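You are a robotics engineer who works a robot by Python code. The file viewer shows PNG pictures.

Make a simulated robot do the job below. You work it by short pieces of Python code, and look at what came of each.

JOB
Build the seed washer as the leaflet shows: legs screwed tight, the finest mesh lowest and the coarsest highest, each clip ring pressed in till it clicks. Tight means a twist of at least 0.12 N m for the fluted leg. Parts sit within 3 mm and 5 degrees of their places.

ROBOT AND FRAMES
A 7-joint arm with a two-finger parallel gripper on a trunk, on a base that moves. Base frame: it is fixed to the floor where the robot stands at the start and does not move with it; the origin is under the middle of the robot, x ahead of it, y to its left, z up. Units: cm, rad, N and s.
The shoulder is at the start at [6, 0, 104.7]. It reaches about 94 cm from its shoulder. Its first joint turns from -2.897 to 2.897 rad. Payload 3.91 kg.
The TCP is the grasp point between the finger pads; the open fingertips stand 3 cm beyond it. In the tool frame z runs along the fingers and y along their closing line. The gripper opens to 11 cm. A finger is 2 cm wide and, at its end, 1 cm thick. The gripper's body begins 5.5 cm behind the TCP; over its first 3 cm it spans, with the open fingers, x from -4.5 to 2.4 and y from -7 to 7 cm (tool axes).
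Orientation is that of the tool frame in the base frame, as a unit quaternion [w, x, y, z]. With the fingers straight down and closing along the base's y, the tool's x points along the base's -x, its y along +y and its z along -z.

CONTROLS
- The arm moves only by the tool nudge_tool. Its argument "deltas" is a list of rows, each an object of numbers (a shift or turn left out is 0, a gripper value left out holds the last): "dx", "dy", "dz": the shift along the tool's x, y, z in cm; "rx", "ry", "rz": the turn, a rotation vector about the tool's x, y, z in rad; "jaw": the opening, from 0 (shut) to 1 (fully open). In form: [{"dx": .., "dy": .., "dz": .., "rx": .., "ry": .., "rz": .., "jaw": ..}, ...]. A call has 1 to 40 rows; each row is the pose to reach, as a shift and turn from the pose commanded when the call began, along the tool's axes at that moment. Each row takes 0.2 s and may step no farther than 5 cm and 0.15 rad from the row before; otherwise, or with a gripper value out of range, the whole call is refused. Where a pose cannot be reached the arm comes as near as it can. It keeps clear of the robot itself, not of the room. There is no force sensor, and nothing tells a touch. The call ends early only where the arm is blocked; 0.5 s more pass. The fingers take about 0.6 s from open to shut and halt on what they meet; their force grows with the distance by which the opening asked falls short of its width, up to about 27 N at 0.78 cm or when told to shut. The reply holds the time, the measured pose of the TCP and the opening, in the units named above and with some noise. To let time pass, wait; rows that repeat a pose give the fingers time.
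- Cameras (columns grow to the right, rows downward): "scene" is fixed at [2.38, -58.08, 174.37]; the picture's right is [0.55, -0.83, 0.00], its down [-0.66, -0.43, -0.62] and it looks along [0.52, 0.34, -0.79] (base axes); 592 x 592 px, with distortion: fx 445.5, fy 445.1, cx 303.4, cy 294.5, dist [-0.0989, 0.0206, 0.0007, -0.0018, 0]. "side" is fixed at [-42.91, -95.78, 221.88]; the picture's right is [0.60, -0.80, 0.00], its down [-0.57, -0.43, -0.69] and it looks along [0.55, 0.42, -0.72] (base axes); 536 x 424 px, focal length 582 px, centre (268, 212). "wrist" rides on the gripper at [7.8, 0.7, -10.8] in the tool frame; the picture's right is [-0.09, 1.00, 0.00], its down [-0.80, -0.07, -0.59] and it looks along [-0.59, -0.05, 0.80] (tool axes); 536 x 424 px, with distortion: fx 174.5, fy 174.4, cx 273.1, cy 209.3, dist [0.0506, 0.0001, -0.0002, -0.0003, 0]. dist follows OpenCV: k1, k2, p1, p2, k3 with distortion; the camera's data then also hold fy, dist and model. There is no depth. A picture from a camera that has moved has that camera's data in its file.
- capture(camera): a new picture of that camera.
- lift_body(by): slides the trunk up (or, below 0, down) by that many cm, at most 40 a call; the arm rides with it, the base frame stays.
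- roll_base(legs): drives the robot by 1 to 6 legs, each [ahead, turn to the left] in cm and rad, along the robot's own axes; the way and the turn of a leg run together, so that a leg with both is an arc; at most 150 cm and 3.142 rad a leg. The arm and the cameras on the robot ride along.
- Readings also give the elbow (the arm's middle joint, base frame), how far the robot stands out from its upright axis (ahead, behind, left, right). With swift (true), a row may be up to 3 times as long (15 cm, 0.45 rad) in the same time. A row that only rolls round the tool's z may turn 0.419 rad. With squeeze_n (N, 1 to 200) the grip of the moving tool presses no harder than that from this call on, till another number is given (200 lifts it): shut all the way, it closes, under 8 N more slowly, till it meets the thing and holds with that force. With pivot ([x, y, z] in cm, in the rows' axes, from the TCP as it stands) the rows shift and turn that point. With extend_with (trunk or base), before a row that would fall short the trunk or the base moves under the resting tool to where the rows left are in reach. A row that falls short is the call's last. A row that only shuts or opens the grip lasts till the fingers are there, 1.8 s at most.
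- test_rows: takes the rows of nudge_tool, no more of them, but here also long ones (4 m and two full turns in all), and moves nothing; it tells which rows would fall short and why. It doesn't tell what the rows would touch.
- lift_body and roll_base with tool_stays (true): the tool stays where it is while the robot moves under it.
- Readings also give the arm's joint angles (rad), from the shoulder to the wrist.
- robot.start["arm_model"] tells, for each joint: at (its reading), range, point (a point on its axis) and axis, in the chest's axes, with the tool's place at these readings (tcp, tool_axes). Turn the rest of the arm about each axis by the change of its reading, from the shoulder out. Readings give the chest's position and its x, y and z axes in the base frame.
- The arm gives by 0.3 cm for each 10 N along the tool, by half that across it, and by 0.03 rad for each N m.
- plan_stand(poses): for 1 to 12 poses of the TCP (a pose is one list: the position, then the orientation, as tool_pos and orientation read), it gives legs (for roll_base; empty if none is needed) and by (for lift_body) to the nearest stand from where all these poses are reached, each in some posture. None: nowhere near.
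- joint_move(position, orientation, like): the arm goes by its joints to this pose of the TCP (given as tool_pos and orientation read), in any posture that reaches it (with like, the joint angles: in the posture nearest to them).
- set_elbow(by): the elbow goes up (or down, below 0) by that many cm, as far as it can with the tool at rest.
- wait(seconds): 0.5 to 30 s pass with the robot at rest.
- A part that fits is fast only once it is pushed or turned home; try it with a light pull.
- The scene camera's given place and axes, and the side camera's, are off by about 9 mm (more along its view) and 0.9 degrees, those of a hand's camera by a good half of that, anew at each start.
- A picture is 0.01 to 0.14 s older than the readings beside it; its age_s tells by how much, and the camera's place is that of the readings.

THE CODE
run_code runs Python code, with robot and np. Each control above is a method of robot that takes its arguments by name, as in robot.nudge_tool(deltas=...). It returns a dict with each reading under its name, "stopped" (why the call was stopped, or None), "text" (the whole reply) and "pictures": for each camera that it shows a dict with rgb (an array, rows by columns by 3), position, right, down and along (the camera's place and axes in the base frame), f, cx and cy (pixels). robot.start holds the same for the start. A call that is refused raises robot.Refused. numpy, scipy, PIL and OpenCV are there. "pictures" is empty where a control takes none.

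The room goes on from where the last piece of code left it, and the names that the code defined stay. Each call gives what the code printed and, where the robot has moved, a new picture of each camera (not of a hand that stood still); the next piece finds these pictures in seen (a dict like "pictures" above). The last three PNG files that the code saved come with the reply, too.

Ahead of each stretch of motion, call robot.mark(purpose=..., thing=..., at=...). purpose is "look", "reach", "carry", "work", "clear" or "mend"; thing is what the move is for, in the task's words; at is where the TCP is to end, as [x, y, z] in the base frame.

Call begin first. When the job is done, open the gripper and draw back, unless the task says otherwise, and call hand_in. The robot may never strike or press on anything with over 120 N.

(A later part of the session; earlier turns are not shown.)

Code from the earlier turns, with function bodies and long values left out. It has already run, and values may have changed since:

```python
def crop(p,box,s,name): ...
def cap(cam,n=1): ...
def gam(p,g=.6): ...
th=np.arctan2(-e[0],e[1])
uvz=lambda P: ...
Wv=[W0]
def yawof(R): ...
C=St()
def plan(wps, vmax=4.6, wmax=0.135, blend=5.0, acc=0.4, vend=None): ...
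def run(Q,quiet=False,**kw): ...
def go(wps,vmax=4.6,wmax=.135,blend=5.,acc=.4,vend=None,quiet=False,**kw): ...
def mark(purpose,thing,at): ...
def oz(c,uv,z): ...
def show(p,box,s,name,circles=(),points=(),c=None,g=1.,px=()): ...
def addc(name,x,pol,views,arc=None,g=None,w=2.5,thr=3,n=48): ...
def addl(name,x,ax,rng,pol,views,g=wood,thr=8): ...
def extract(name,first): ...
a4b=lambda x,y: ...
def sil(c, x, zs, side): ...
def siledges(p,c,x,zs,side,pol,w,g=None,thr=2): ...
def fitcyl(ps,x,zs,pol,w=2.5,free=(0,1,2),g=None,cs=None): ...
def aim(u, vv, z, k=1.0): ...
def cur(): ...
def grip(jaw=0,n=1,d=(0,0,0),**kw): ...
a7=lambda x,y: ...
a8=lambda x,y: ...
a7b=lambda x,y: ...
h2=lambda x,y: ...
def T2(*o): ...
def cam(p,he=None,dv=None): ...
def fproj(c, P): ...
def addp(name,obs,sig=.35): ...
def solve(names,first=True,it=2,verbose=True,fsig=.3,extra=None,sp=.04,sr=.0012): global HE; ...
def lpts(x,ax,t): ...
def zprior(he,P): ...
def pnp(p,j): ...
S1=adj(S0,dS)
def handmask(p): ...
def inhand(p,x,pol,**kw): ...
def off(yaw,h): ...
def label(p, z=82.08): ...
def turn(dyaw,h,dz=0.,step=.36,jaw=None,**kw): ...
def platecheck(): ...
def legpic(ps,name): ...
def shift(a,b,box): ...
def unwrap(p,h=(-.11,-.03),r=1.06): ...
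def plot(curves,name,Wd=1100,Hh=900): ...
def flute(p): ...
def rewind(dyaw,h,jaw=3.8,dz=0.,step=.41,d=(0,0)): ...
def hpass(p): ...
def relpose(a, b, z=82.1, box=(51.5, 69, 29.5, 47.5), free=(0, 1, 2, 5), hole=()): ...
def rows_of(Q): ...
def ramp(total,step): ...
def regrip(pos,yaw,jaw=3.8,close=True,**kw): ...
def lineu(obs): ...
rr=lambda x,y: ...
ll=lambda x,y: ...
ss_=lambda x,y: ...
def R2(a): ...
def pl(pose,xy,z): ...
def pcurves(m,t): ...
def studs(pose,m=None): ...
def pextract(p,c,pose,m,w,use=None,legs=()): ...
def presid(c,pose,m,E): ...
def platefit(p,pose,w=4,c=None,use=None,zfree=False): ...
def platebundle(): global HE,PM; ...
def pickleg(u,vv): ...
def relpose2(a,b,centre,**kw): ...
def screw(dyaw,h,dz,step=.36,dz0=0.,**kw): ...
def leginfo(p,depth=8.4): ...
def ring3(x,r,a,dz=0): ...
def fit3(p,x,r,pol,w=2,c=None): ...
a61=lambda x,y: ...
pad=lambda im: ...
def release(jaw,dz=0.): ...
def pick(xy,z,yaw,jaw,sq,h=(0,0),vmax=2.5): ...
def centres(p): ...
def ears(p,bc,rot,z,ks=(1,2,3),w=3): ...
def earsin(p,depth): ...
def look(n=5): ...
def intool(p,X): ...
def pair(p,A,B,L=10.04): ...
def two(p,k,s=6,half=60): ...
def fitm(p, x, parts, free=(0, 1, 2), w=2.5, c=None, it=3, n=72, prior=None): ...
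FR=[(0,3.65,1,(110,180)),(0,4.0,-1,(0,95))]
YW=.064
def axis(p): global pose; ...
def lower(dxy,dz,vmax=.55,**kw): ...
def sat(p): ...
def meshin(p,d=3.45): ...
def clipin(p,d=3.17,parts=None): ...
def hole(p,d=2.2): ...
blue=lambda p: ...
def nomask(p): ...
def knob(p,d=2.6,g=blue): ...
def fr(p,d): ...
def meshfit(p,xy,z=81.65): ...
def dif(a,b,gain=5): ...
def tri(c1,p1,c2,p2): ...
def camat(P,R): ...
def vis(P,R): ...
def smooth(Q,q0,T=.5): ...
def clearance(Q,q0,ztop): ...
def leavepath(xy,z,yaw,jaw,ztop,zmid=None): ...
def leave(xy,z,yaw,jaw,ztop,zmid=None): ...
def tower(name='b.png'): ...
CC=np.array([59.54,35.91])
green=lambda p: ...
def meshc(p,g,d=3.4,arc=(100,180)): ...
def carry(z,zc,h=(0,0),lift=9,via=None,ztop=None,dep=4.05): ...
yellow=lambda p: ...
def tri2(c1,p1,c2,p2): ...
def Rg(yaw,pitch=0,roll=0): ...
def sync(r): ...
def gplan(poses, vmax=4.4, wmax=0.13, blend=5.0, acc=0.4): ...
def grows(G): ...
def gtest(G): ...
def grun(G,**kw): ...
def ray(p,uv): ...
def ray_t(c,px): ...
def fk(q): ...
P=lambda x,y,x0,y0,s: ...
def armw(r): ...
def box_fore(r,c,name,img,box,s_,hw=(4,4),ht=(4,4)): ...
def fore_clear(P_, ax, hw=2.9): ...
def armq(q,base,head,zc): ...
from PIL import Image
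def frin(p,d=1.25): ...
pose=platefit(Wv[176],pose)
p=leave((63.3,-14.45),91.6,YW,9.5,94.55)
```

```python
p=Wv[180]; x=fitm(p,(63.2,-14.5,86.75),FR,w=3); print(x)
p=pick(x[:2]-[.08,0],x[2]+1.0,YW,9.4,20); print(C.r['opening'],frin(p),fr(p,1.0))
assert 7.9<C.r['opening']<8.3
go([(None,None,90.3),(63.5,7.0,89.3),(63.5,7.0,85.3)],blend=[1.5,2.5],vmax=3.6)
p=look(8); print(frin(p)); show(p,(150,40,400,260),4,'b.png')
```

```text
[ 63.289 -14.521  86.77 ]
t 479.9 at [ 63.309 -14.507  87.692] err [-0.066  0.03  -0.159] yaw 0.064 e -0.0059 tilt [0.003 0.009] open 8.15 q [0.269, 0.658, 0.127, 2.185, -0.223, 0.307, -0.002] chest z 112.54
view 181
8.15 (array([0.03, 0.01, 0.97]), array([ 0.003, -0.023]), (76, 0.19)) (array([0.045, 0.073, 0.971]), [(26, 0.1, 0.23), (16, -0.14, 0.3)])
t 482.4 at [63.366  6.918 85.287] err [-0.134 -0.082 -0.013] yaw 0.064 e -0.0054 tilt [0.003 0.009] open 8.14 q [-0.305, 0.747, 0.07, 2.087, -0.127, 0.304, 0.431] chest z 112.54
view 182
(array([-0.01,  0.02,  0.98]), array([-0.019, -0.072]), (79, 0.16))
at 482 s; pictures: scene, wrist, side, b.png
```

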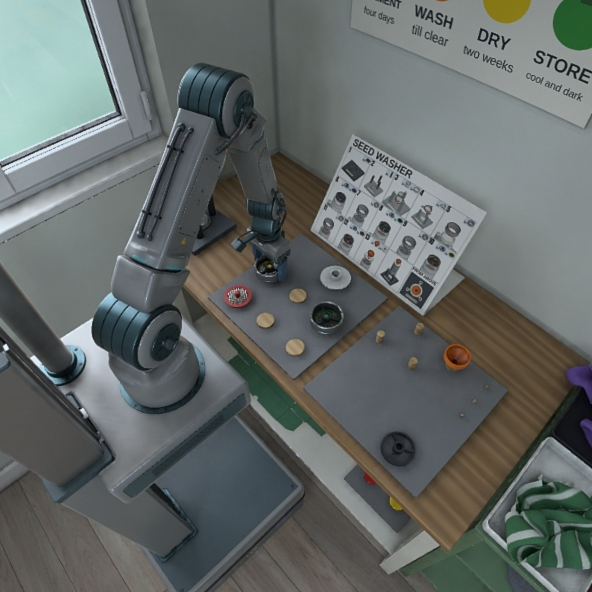

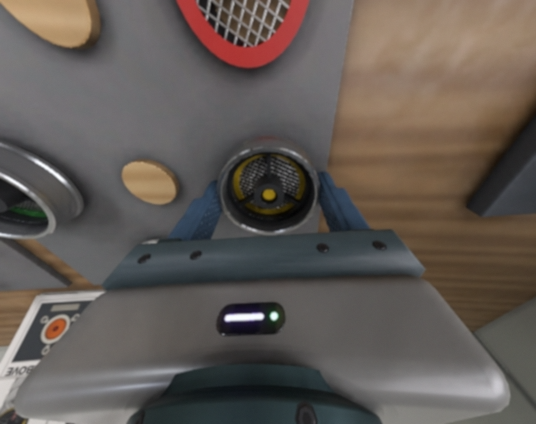

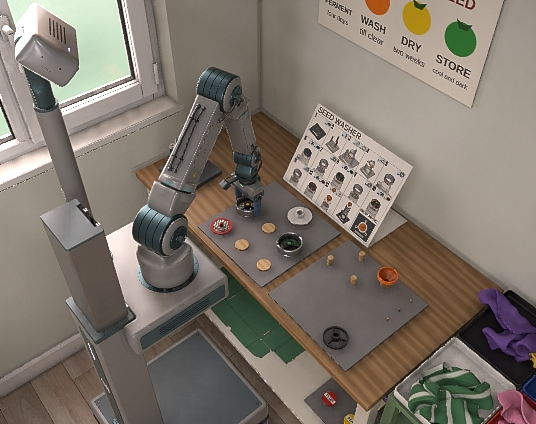

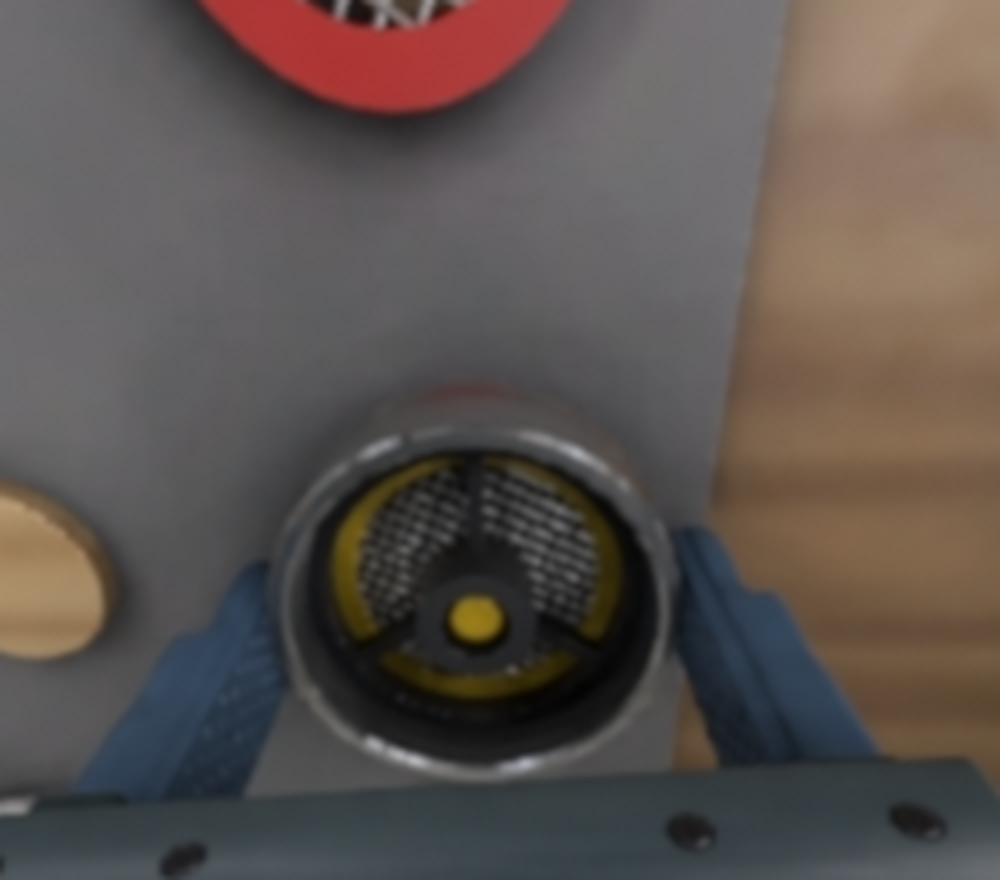

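```python
grip(0,n=2,d=(0,0,-.42),quiet=True); release(9.5)
mark('mend','sieve frame with the green mesh',(63.3,-14.5,84.9))
Q=plan([(None,None,92.5),(63.35,-14.5,92.5),(63.35,-14.5,88.8)],blend=[1.5,2.5],vmax=3.6)
c_=clearance(Q,cur(),83.9); print(c_); assert c_>1
run(Q); p=look(12); x=fitm(p,(63.3,-14.5,83.9),FR,w=3); print(x,fitm.q,intool(p,x))
assert np.linalg.norm(x[:2]-[63.3,-14.5])<.5 and abs(x[2]-83.95)<.3
p=pick(x[:2]-[.08,0],84.92,YW,9.4,20); print(C.r['opening'],frin(p),fr(p,1.0)); show(p,(150,40,400,260),4,'b.png')
```

```text
2.9
t 486.2 at [ 63.353 -14.497  88.48 ] err [ 0.003  0.003 -0.32 ] yaw 0.064 e -0.0044 tilt [0.003 0.011] open 9.55 q [0.26, 0.634, 0.115, 2.189, -0.178, 0.326, -0.044] chest z 112.52
view 183
[ 63.371 -14.471  83.776] [(25, 0.01, 0.15), (36, 0.0, 0.26)] [-0.004 -0.024  4.704]
t 488.0 at [ 63.222 -14.477  85.074] err [-0.067 -0.003 -0.166] yaw 0.064 e -0.0056 tilt [0.003 0.009] open 8.15 q [0.234, 0.723, 0.086, 2.18, -0.19, 0.244, -0.031] chest z 112.52
view 184
8.15 (array([ 0.18, -0.12,  0.81]), array([ 0.091, -0.003]), (74, 0.25)) (array([0.262, 0.088, 0.818]), [(24, -0.12, 0.24), (16, 0.19, 0.44)])
at 488 s; pictures: scene, wrist, side, b.png
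```

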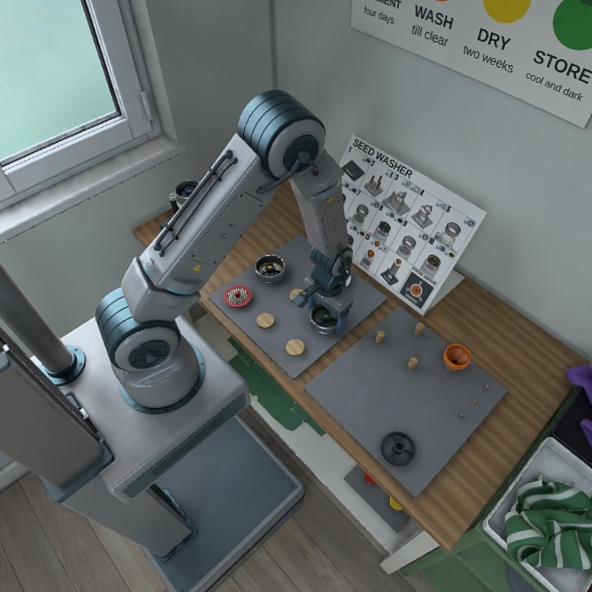

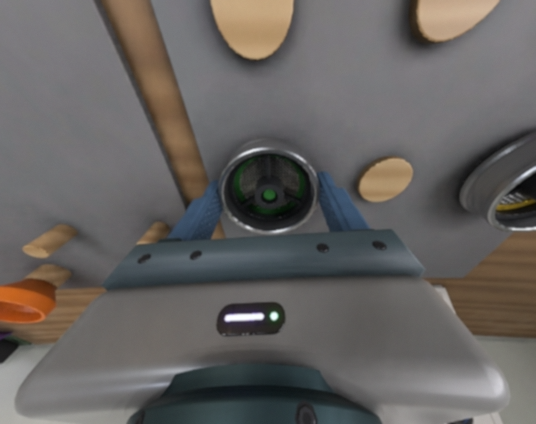

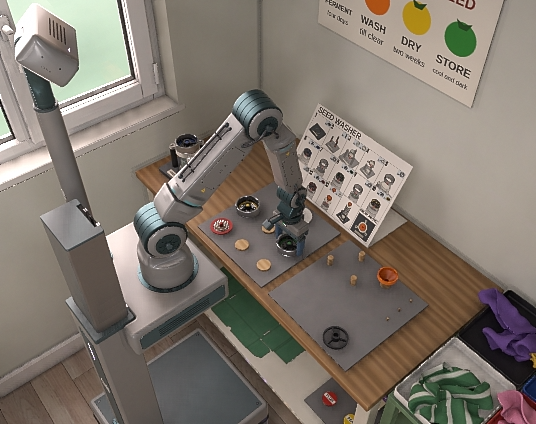

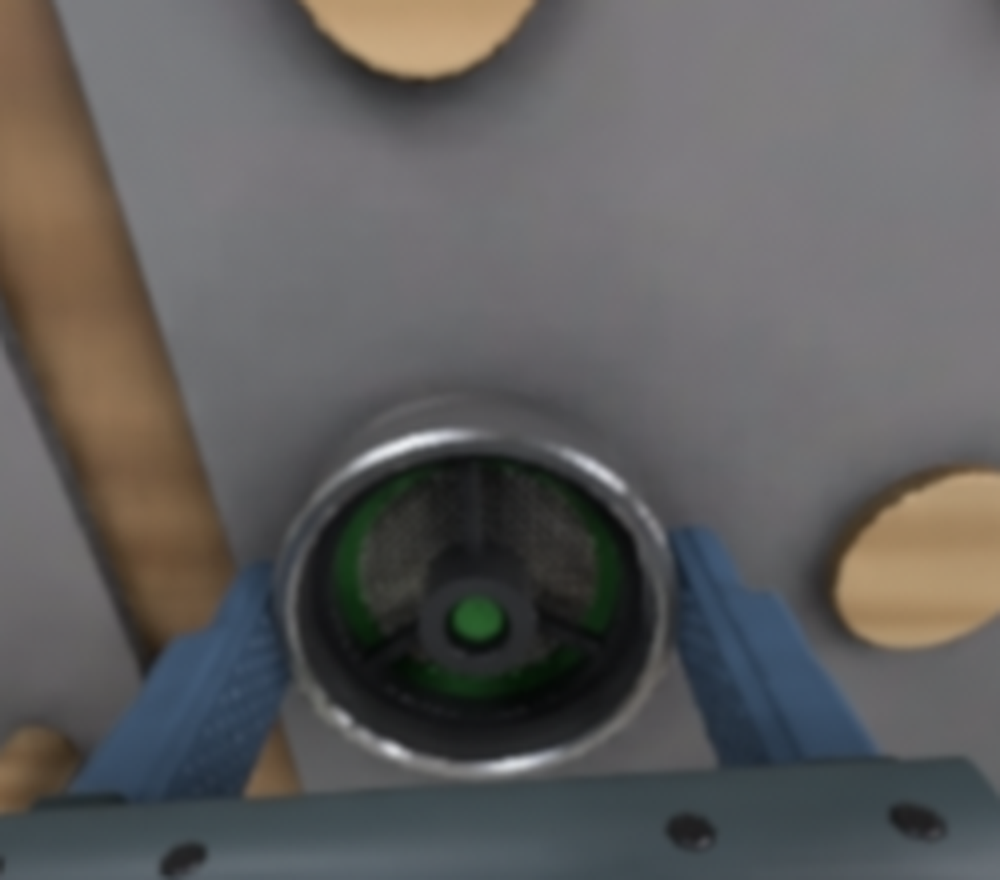

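```python
mark('mend','sieve frame with the green mesh',(*CC,98.4))
p=carry(99.4,102.5,h=(0,0),lift=9,ztop=94.55,dep=4.15)
print(axis(p)); print(frin(p),fr(p,1.0)); show(p,(150,40,400,260),4,'b.png')
for i in (99,100,121,122): print(i,axis(Wv[i])['ears'],frin(Wv[i])[0])
pose=platefit(p,pose)
```

```text
carry clearance 1.55
t 491.6 at [59.56  35.831 99.512] err [ 0.02  -0.079  0.112] yaw 0.064 e -0.0060 tilt [0.003 0.006] open 8.14 q [-0.728, 0.717, 0.223, 1.543, -0.185, 0.895, 0.967] chest z 112.54
view 185
{'model': array([-0.171,  0.02 , 17.779]), 'feet': array([-0.154, -0.002, 17.975]), 'ears': array([-0.21 ,  0.16 ,  8.328])}
(array([-0.14,  0.02,  1.22]), array([-0.013, -0.031]), (79, 0.18)) (array([-0.109,  0.064,  1.181]), [(28, 0.05, 0.24), (18, -0.2, 0.33)])
99 [ 0.18  -0.085  8.332] [0.15 0.04 0.89]
100 [0.208 0.078 7.075] [0.16 0.04 0.88]
121 [ 0.277 -0.103  8.188] [0.13 0.04 0.98]
122 [0.048 0.183 7.232] [0.14 0.05 0.98]
at 492 s; pictures: scene, wrist, side, b.png
```

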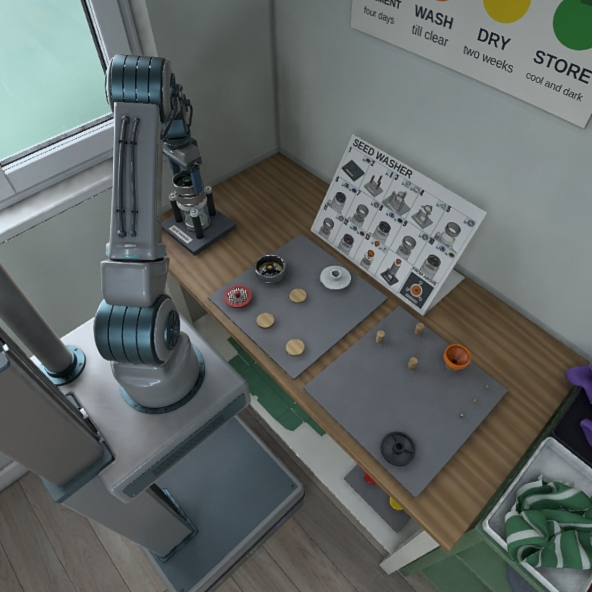

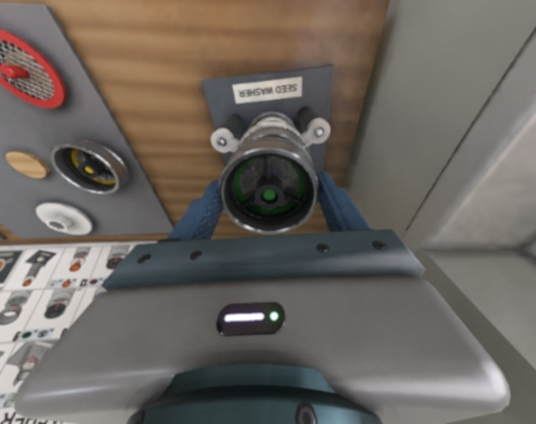

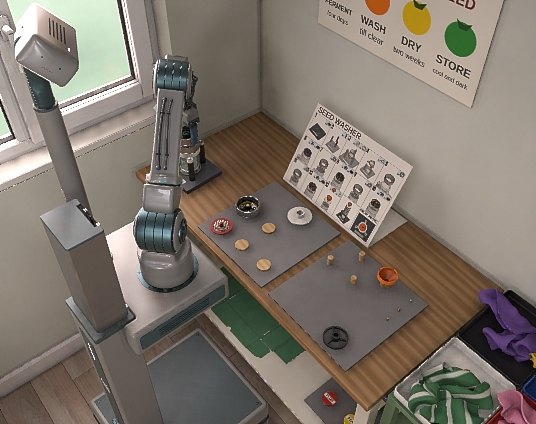

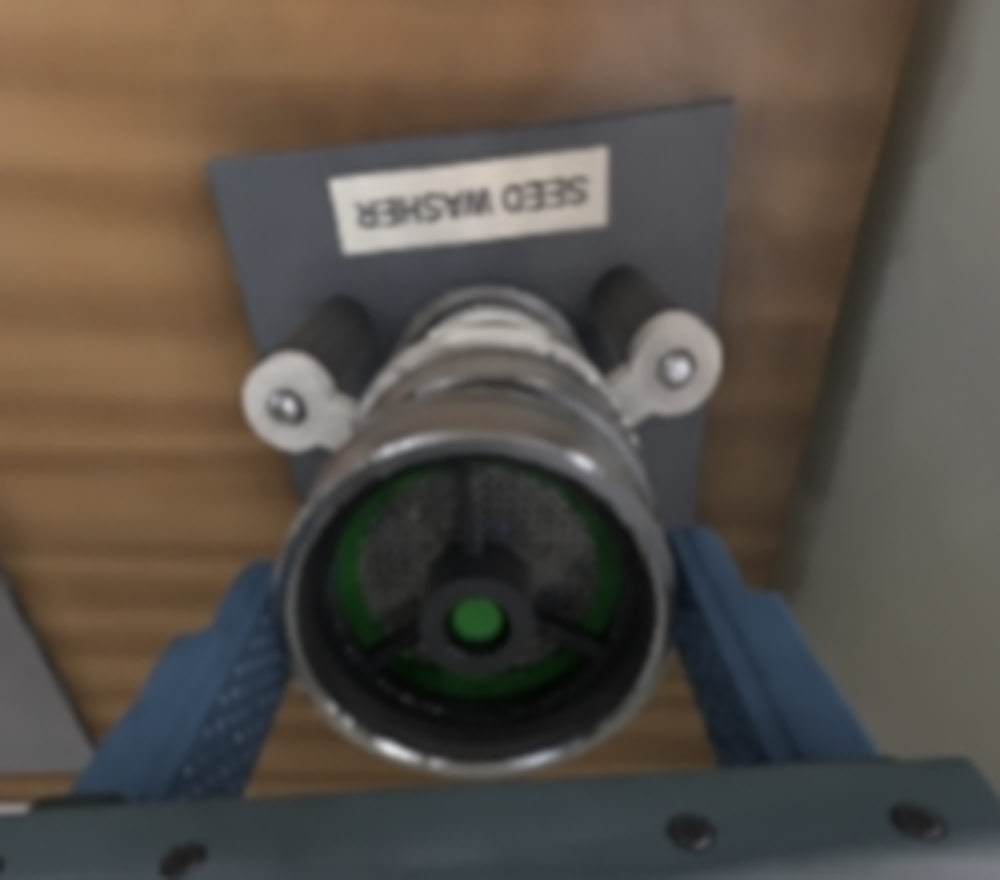

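```python
p=lower((-.04,.05),1.0); print(axis(p)); print(frin(p),fr(p,1.18)); show(p,(150,40,400,260),4,'b.png')
```

```text
t 492.7 at [59.613 36.007 98.687] err [0.037 0.044 0.287] yaw 0.064 e -0.0055 tilt [0.002 0.009] open 8.14 q [-0.731, 0.735, 0.222, 1.543, -0.187, 0.876, 0.969] chest z 112.55
view 186
{'model': array([-0.146, -0.139, 16.947]), 'feet': array([-0.122, -0.176, 17.045]), 'ears': array([-0.172,  0.008,  7.34 ])}
(array([ 0.18, -0.11,  0.88]), array([ 0.072, -0.012]), (73, 0.16)) (array([-0.109,  0.066,  1.177]), [(28, 0.06, 0.27), (15, -0.12, 0.38)])
at 493 s; pictures: scene, wrist, side, b.png
```

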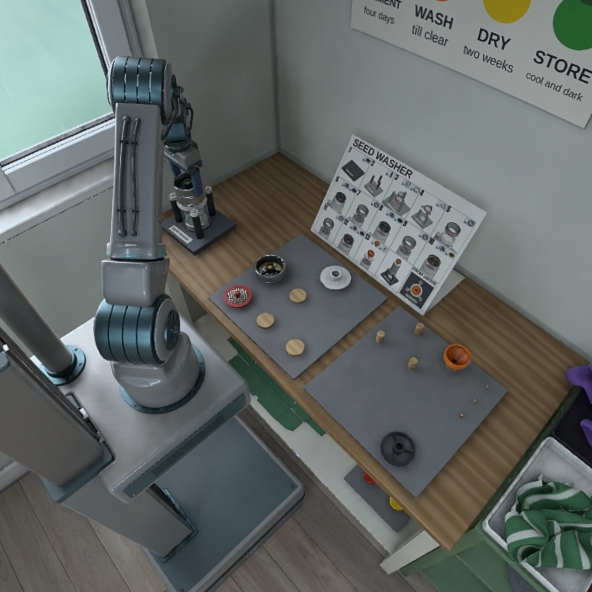

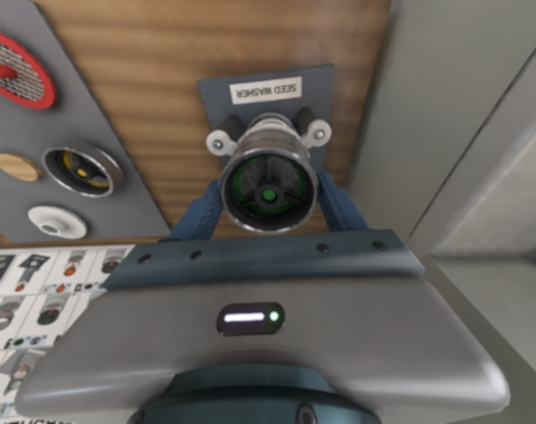

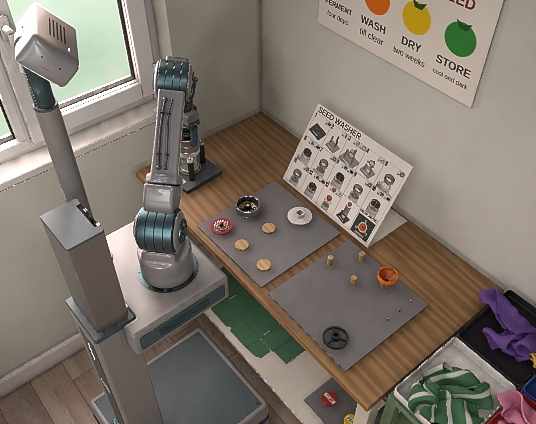

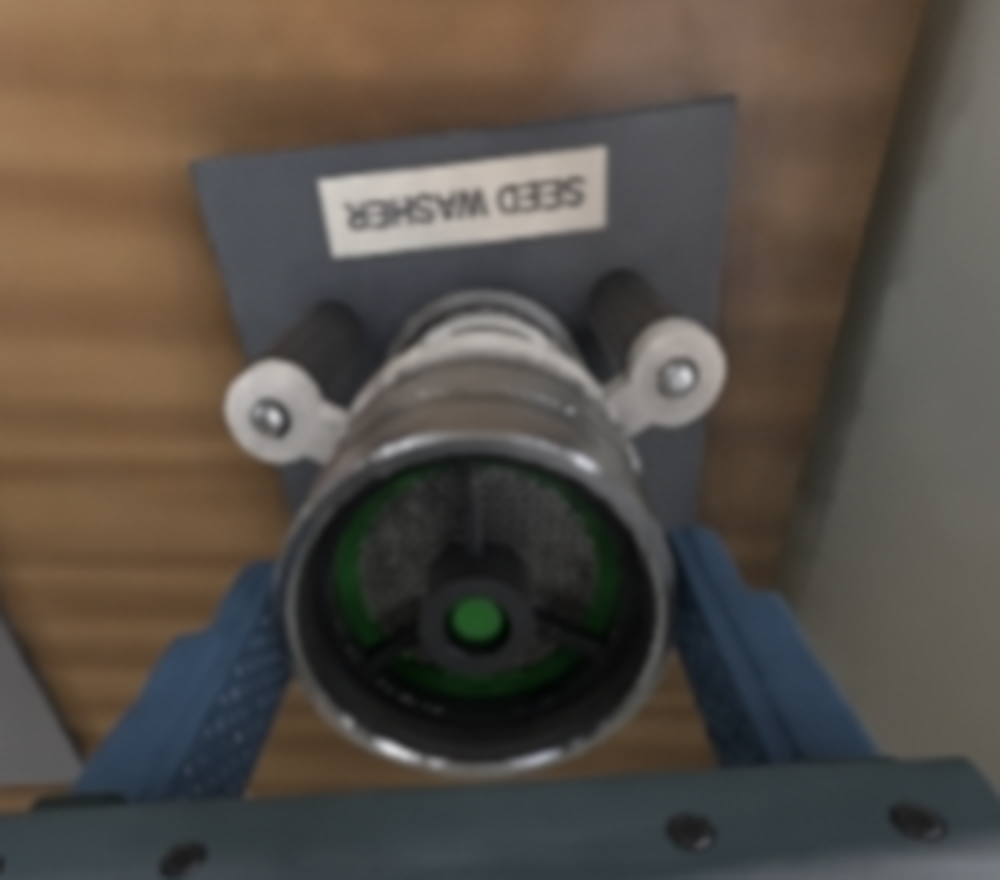

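```python
release(9.5)
mark('mend','sieve frame with the yellow mesh',(63.4,6.9,84.9))
p=leave((63.45,6.95),88.8,YW,9.5,97.3)
x=fitm(p,(63.4,6.9,83.9),FR,w=3); print(x,fitm.q,intool(p,x))
assert np.linalg.norm(x[:2]-[63.4,6.9])<.5 and abs(x[2]-83.9)<.3
p=pick(x[:2]-[.08,0],84.85,YW,9.4,20); print(C.r['opening'],frin(p),fr(p,1.0))
assert 7.9<C.r['opening']<8.3
mark('mend','sieve frame with the yellow mesh',(*CC,101.2))
p=carry(102.2,105.4,h=(0,0),lift=9,ztop=97.3,dep=4.15)
print(axis(p)); print(frin(p),fr(p,1.0)); show(p,(150,40,400,260),4,'b.png')
```

```text
tip clearance 2.48
t 496.2 at [63.251  6.983 88.7  ] err [-0.199  0.033 -0.1  ] yaw 0.064 e -0.0040 tilt [0.001 0.006] open 9.53 q [-0.255, 0.665, 0.129, 2.107, -0.195, 0.377, 0.489] chest z 112.59
view 187
[63.413  7.031 83.907] [(28, 0.1, 0.34), (38, -0.06, 0.35)] [-0.156  0.01   4.793]
t 498.4 at [63.509  7.131 84.92 ] err [-0.023  0.133 -0.031] yaw 0.064 e -0.0065 tilt [0.003 0.009] open 8.16 q [-0.279, 0.757, 0.099, 2.084, -0.206, 0.304, 0.501] chest z 112.58
view 188
8.16 (array([-0.02,  0.01,  1.  ]), array([-0.016, -0.075]), (79, 0.17)) (array([0.055, 0.04 , 0.905]), [(27, 0.31, 0.57), (16, -0.07, 0.21)])
carry clearance 1.54
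t 501.4 at [ 59.675  35.919 102.438] err [0.135 0.009 0.238] yaw 0.064 e -0.0059 tilt [0.004 0.008] open 8.16 q [-0.726, 0.681, 0.23, 1.518, -0.173, 0.955, 0.96] chest z 112.54
view 189
{'model': array([-0.158, -0.219, 20.706]), 'feet': array([-0.161, -0.213, 20.947]), 'ears': array([-0.175, -0.052, 11.055])}
(array([0.03, 0.02, 1.01]), array([-0.014, -0.024]), (80, 0.19)) (array([0.047, 0.086, 0.992]), [(26, 0.05, 0.21), (16, -0.05, 0.19)])
at 501 s; pictures: scene, wrist, side, b.png
```

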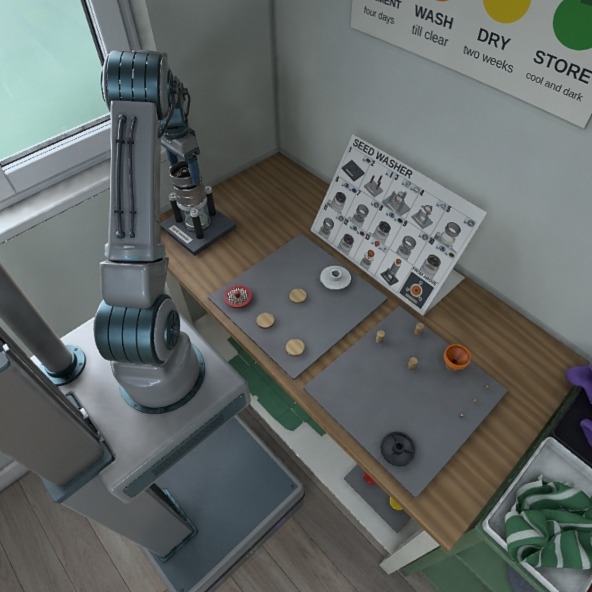

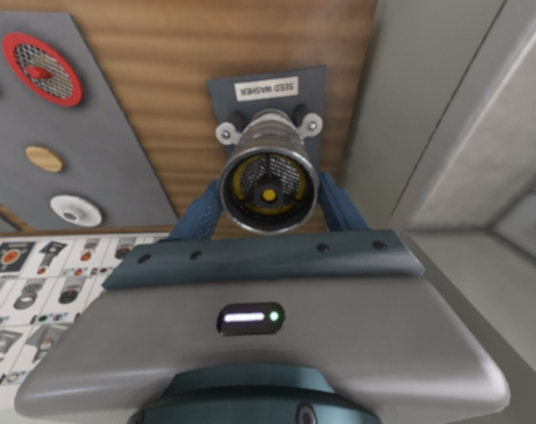

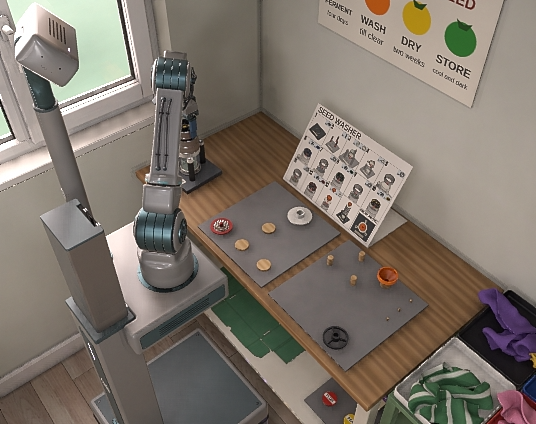

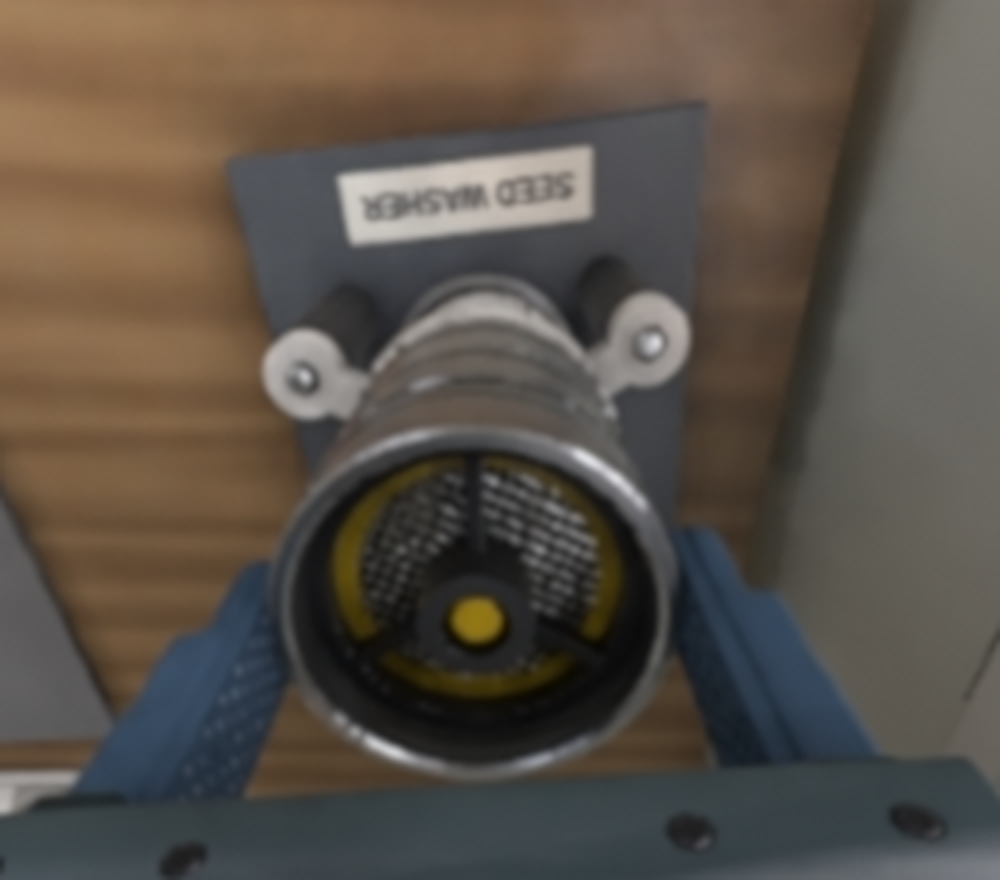

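```python
p=lower((-.15,-.05),1.15); print(axis(p)); print(frin(p),fr(p,1.0)); show(p,(150,40,400,260),4,'b.png')
for i in (141,142): print(i,axis(Wv[i]))
pose=platefit(p,pose)
```

```text
t 502.3 at [ 59.628  35.995 101.255] err [-0.065  0.126  0.205] yaw 0.064 e -0.0063 tilt [0.003 0.006] open 8.16 q [-0.726, 0.698, 0.225, 1.524, -0.176, 0.932, 0.96] chest z 112.55
view 190
{'model': array([ 0.009, -0.149, 19.522]), 'feet': array([ 0.028, -0.163, 19.719]), 'ears': array([-0.013,  0.007,  9.919])}
(array([0.03, 0.02, 1.01]), array([-0.015, -0.023]), (80, 0.21)) (array([0.052, 0.082, 0.968]), [(26, 0.05, 0.22), (16, -0.07, 0.21)])
141 {'model': array([-0.   ,  0.006, 20.095]), 'feet': array([ 0.028, -0.016, 20.261]), 'ears': array([-0.016,  0.063, 10.477])}
142 {'model': array([-0.019, -0.004, 19.552]), 'feet': array([-0.002,  0.009, 19.813]), 'ears': array([-0.02 ,  0.088, 10.03 ])}
at 502 s; pictures: scene, wrist, side, b.png
```

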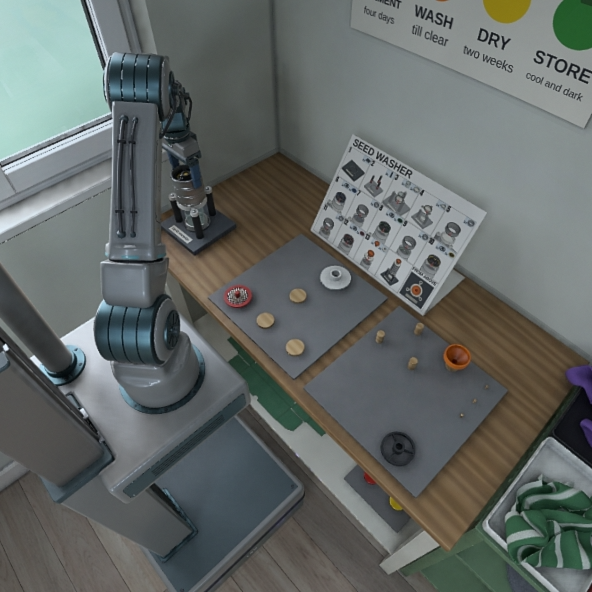

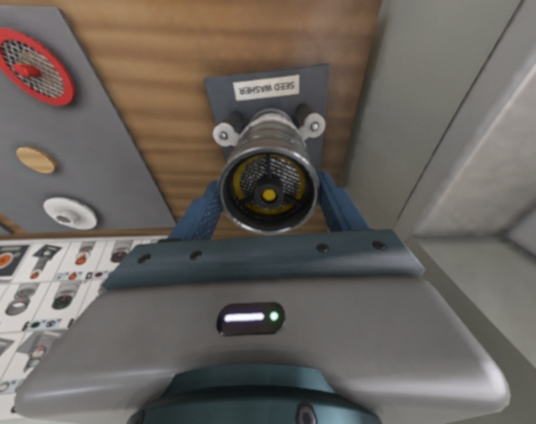

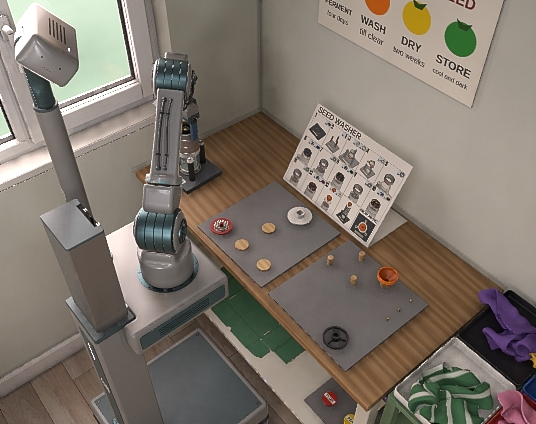

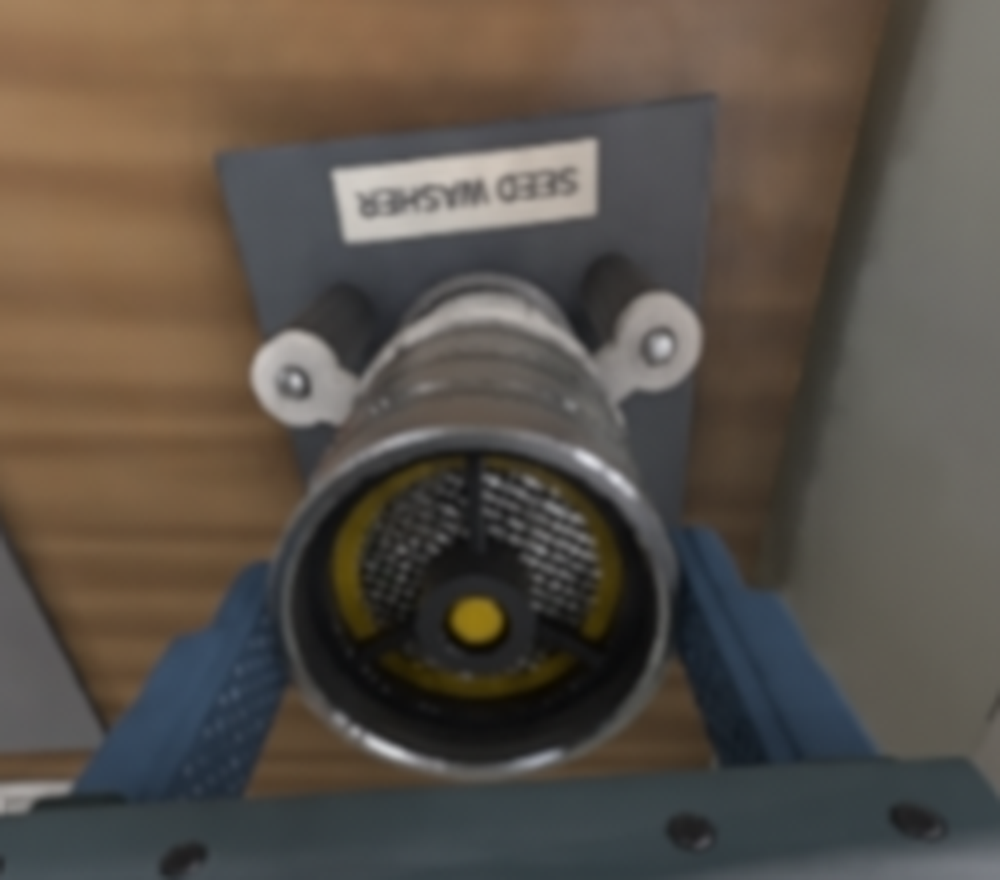

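```python
s2=cap('scene',12); d2=cap('side',12)
crop(gam(s2,.8),(295,260,535,505),4.5,'a.png'); crop(gam(d2,.8),(260,170,450,380),5.2,'b.png')
for i,p in enumerate(Wv):
    if 'tp' in p:
        t=uvz(p['tp'])
        if t[1]<-28: print(i,t.round(1),round(yawof(p['tR'])-th,2),p.get('jaw'))
```

```text
2 [ 37.8 -35.8 113.9] 0.01 None
3 [ 57.2 -47.1 103.9] 0.0 11.01
4 [ 66.6 -53.1  95.8] 0.0 6.0
5 [ 67.2 -52.6  89.4] 0.0 4.49
6 [ 66.9 -52.6  89.4] 0.0 2.09
29 [ 72.1 -52.6  95.4] -0.0 4.91
30 [ 72.4 -52.7  89.4] -0.0 2.08
41 [ 77.3 -52.9  95.3] -0.0 5.03
42 [ 77.2 -52.8  89.4] -0.0 2.08
57 [ 59.8 -51.5  89.4] 0.48 8.59
58 [ 60.3 -51.5  84.3] 0.48 5.66
59 [ 62.8 -50.2  84.4] 0.48 7.85
60 [ 62.8 -50.2  84.4] 0.48 6.48
65 [ 51.4 -39.4  91.5] 0.0 7.59
66 [ 51.3 -39.2  86.4] -0.0 5.51
70 [ 72.1 -32.3  91.5] -0.0 9.76
71 [ 71.7 -32.2  86.2] 0.0 8.3
88 [ 52.8 -31.5  87.5] 0.0 4.17
89 [ 52.9 -31.1  84.5] -0.0 2.32
130 [ 61.1 -28.9  87.5] -0.0 4.16
131 [ 61.  -28.6  84.6] -0.0 2.3
150 [ 61.6 -41.6  87.4] 0.0 4.15
151 [ 61.6 -41.9  84.7] 0.0 2.17
at 502 s; pictures: a.png, b.png
```

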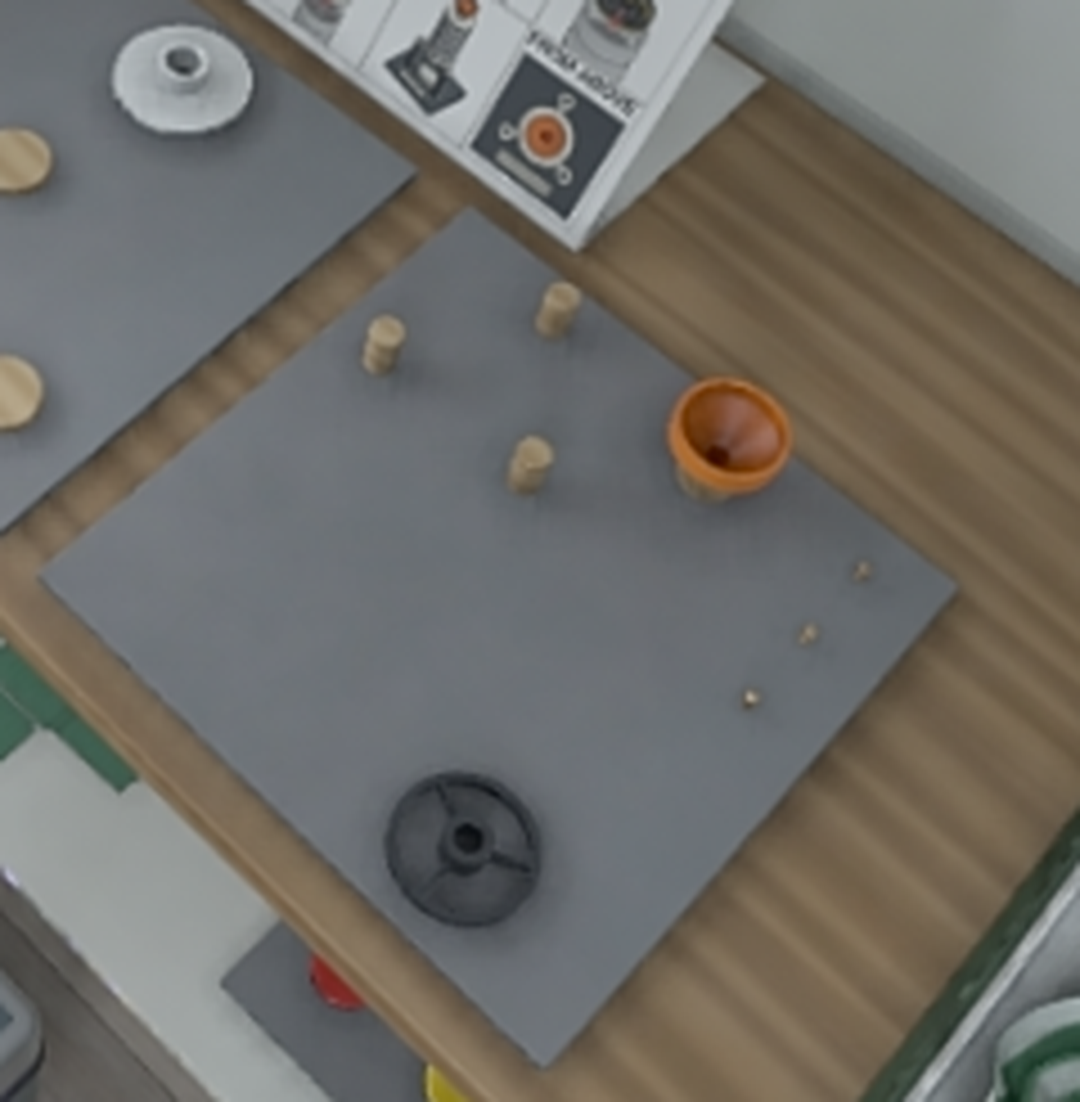

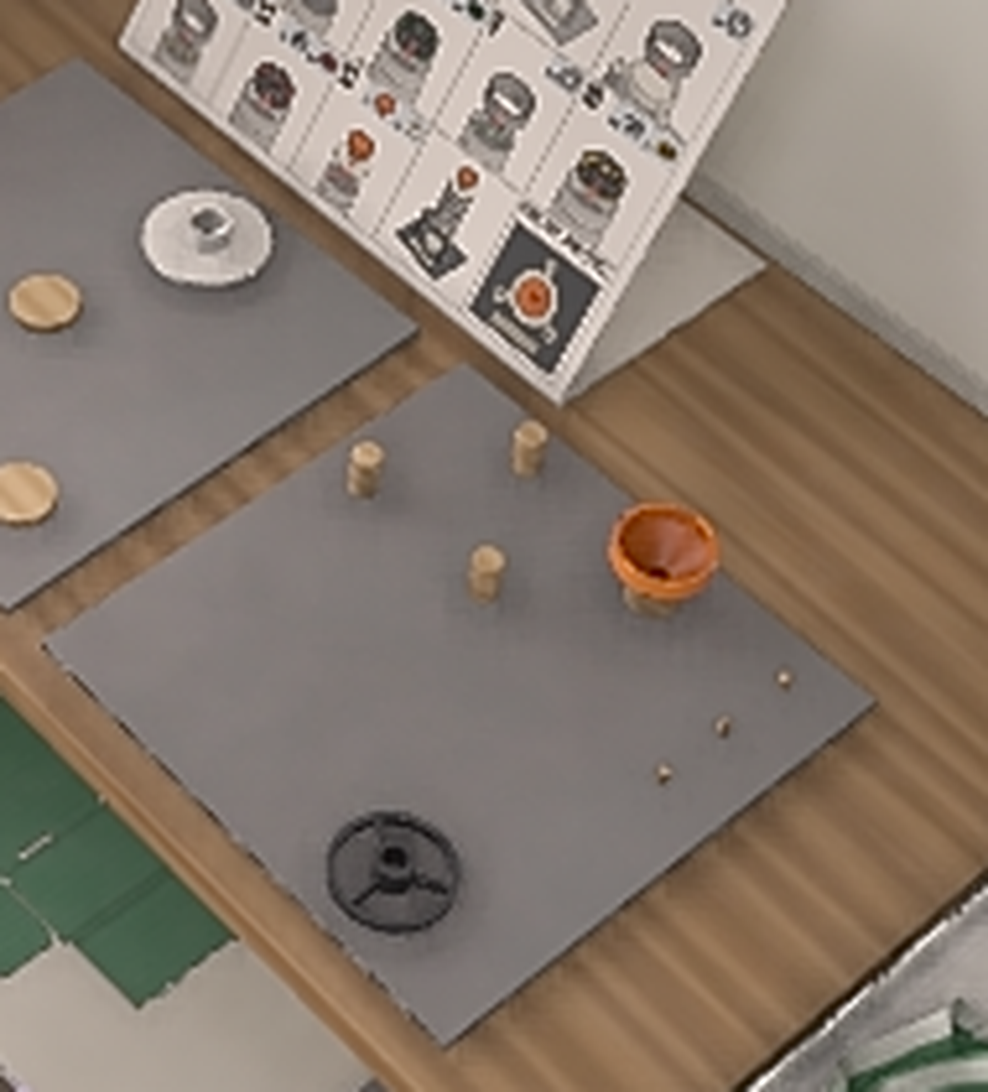

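```python
tf=lambda x,y:(295+(x+.5)/4.5-.5,260+(y+.5)/4.5-.5)
for n_,q in dict(nl=(38,575),nr=(543,1066),fr=(960,588),fl=(471,206),lf1=(577,250),lf2=(766,80)).items(): print(n_,oz(S1,tf(*q),80.75).round(1))
for n_,q in dict(s1=(862,574),s2=(807,637),s3=(749,702),p1=(378,360),p2=(554,324),p3=(526,479),fh=(706,478)).items(): print(n_,oz(S1,tf(*q),80.75).round(1))
ims=[np.array(crop(gam(Wv[i],.8),(0,0,536,300),2,'t.png')) for i in (41,57)]
Image.fromarray(np.vstack(ims)).save('a.png')
ims=[np.array(crop(gam(Wv[i],.8),(0,0,536,340),2,'t.png')) for i in (42,150)]
Image.fromarray(np.vstack(ims)).save('b.png')
```

```text
nl [[ 46.6 -23.9  80.8]]
nr [[ 46.6 -56.7  80.8]]
fr [[ 80.6 -57.   80.8]]
fl [[ 80.7 -23.9  80.8]]
lf1 [[ 82.8 -30.   80.8]]
lf2 [[101.7 -30.2  80.8]]
s1 [[ 77.5 -52.9  80.8]]
s2 [[ 72.5 -52.9  80.8]]
s3 [[ 67.4 -52.9  80.8]]
p1 [[ 68.8 -27.1  80.8]]
p2 [[ 77.8 -32.3  80.8]]
p3 [[ 69.  -37.3  80.8]]
fh [[ 76.1 -43.9  80.8]]
at 502 s; pictures: a.png, t.png, b.png
```

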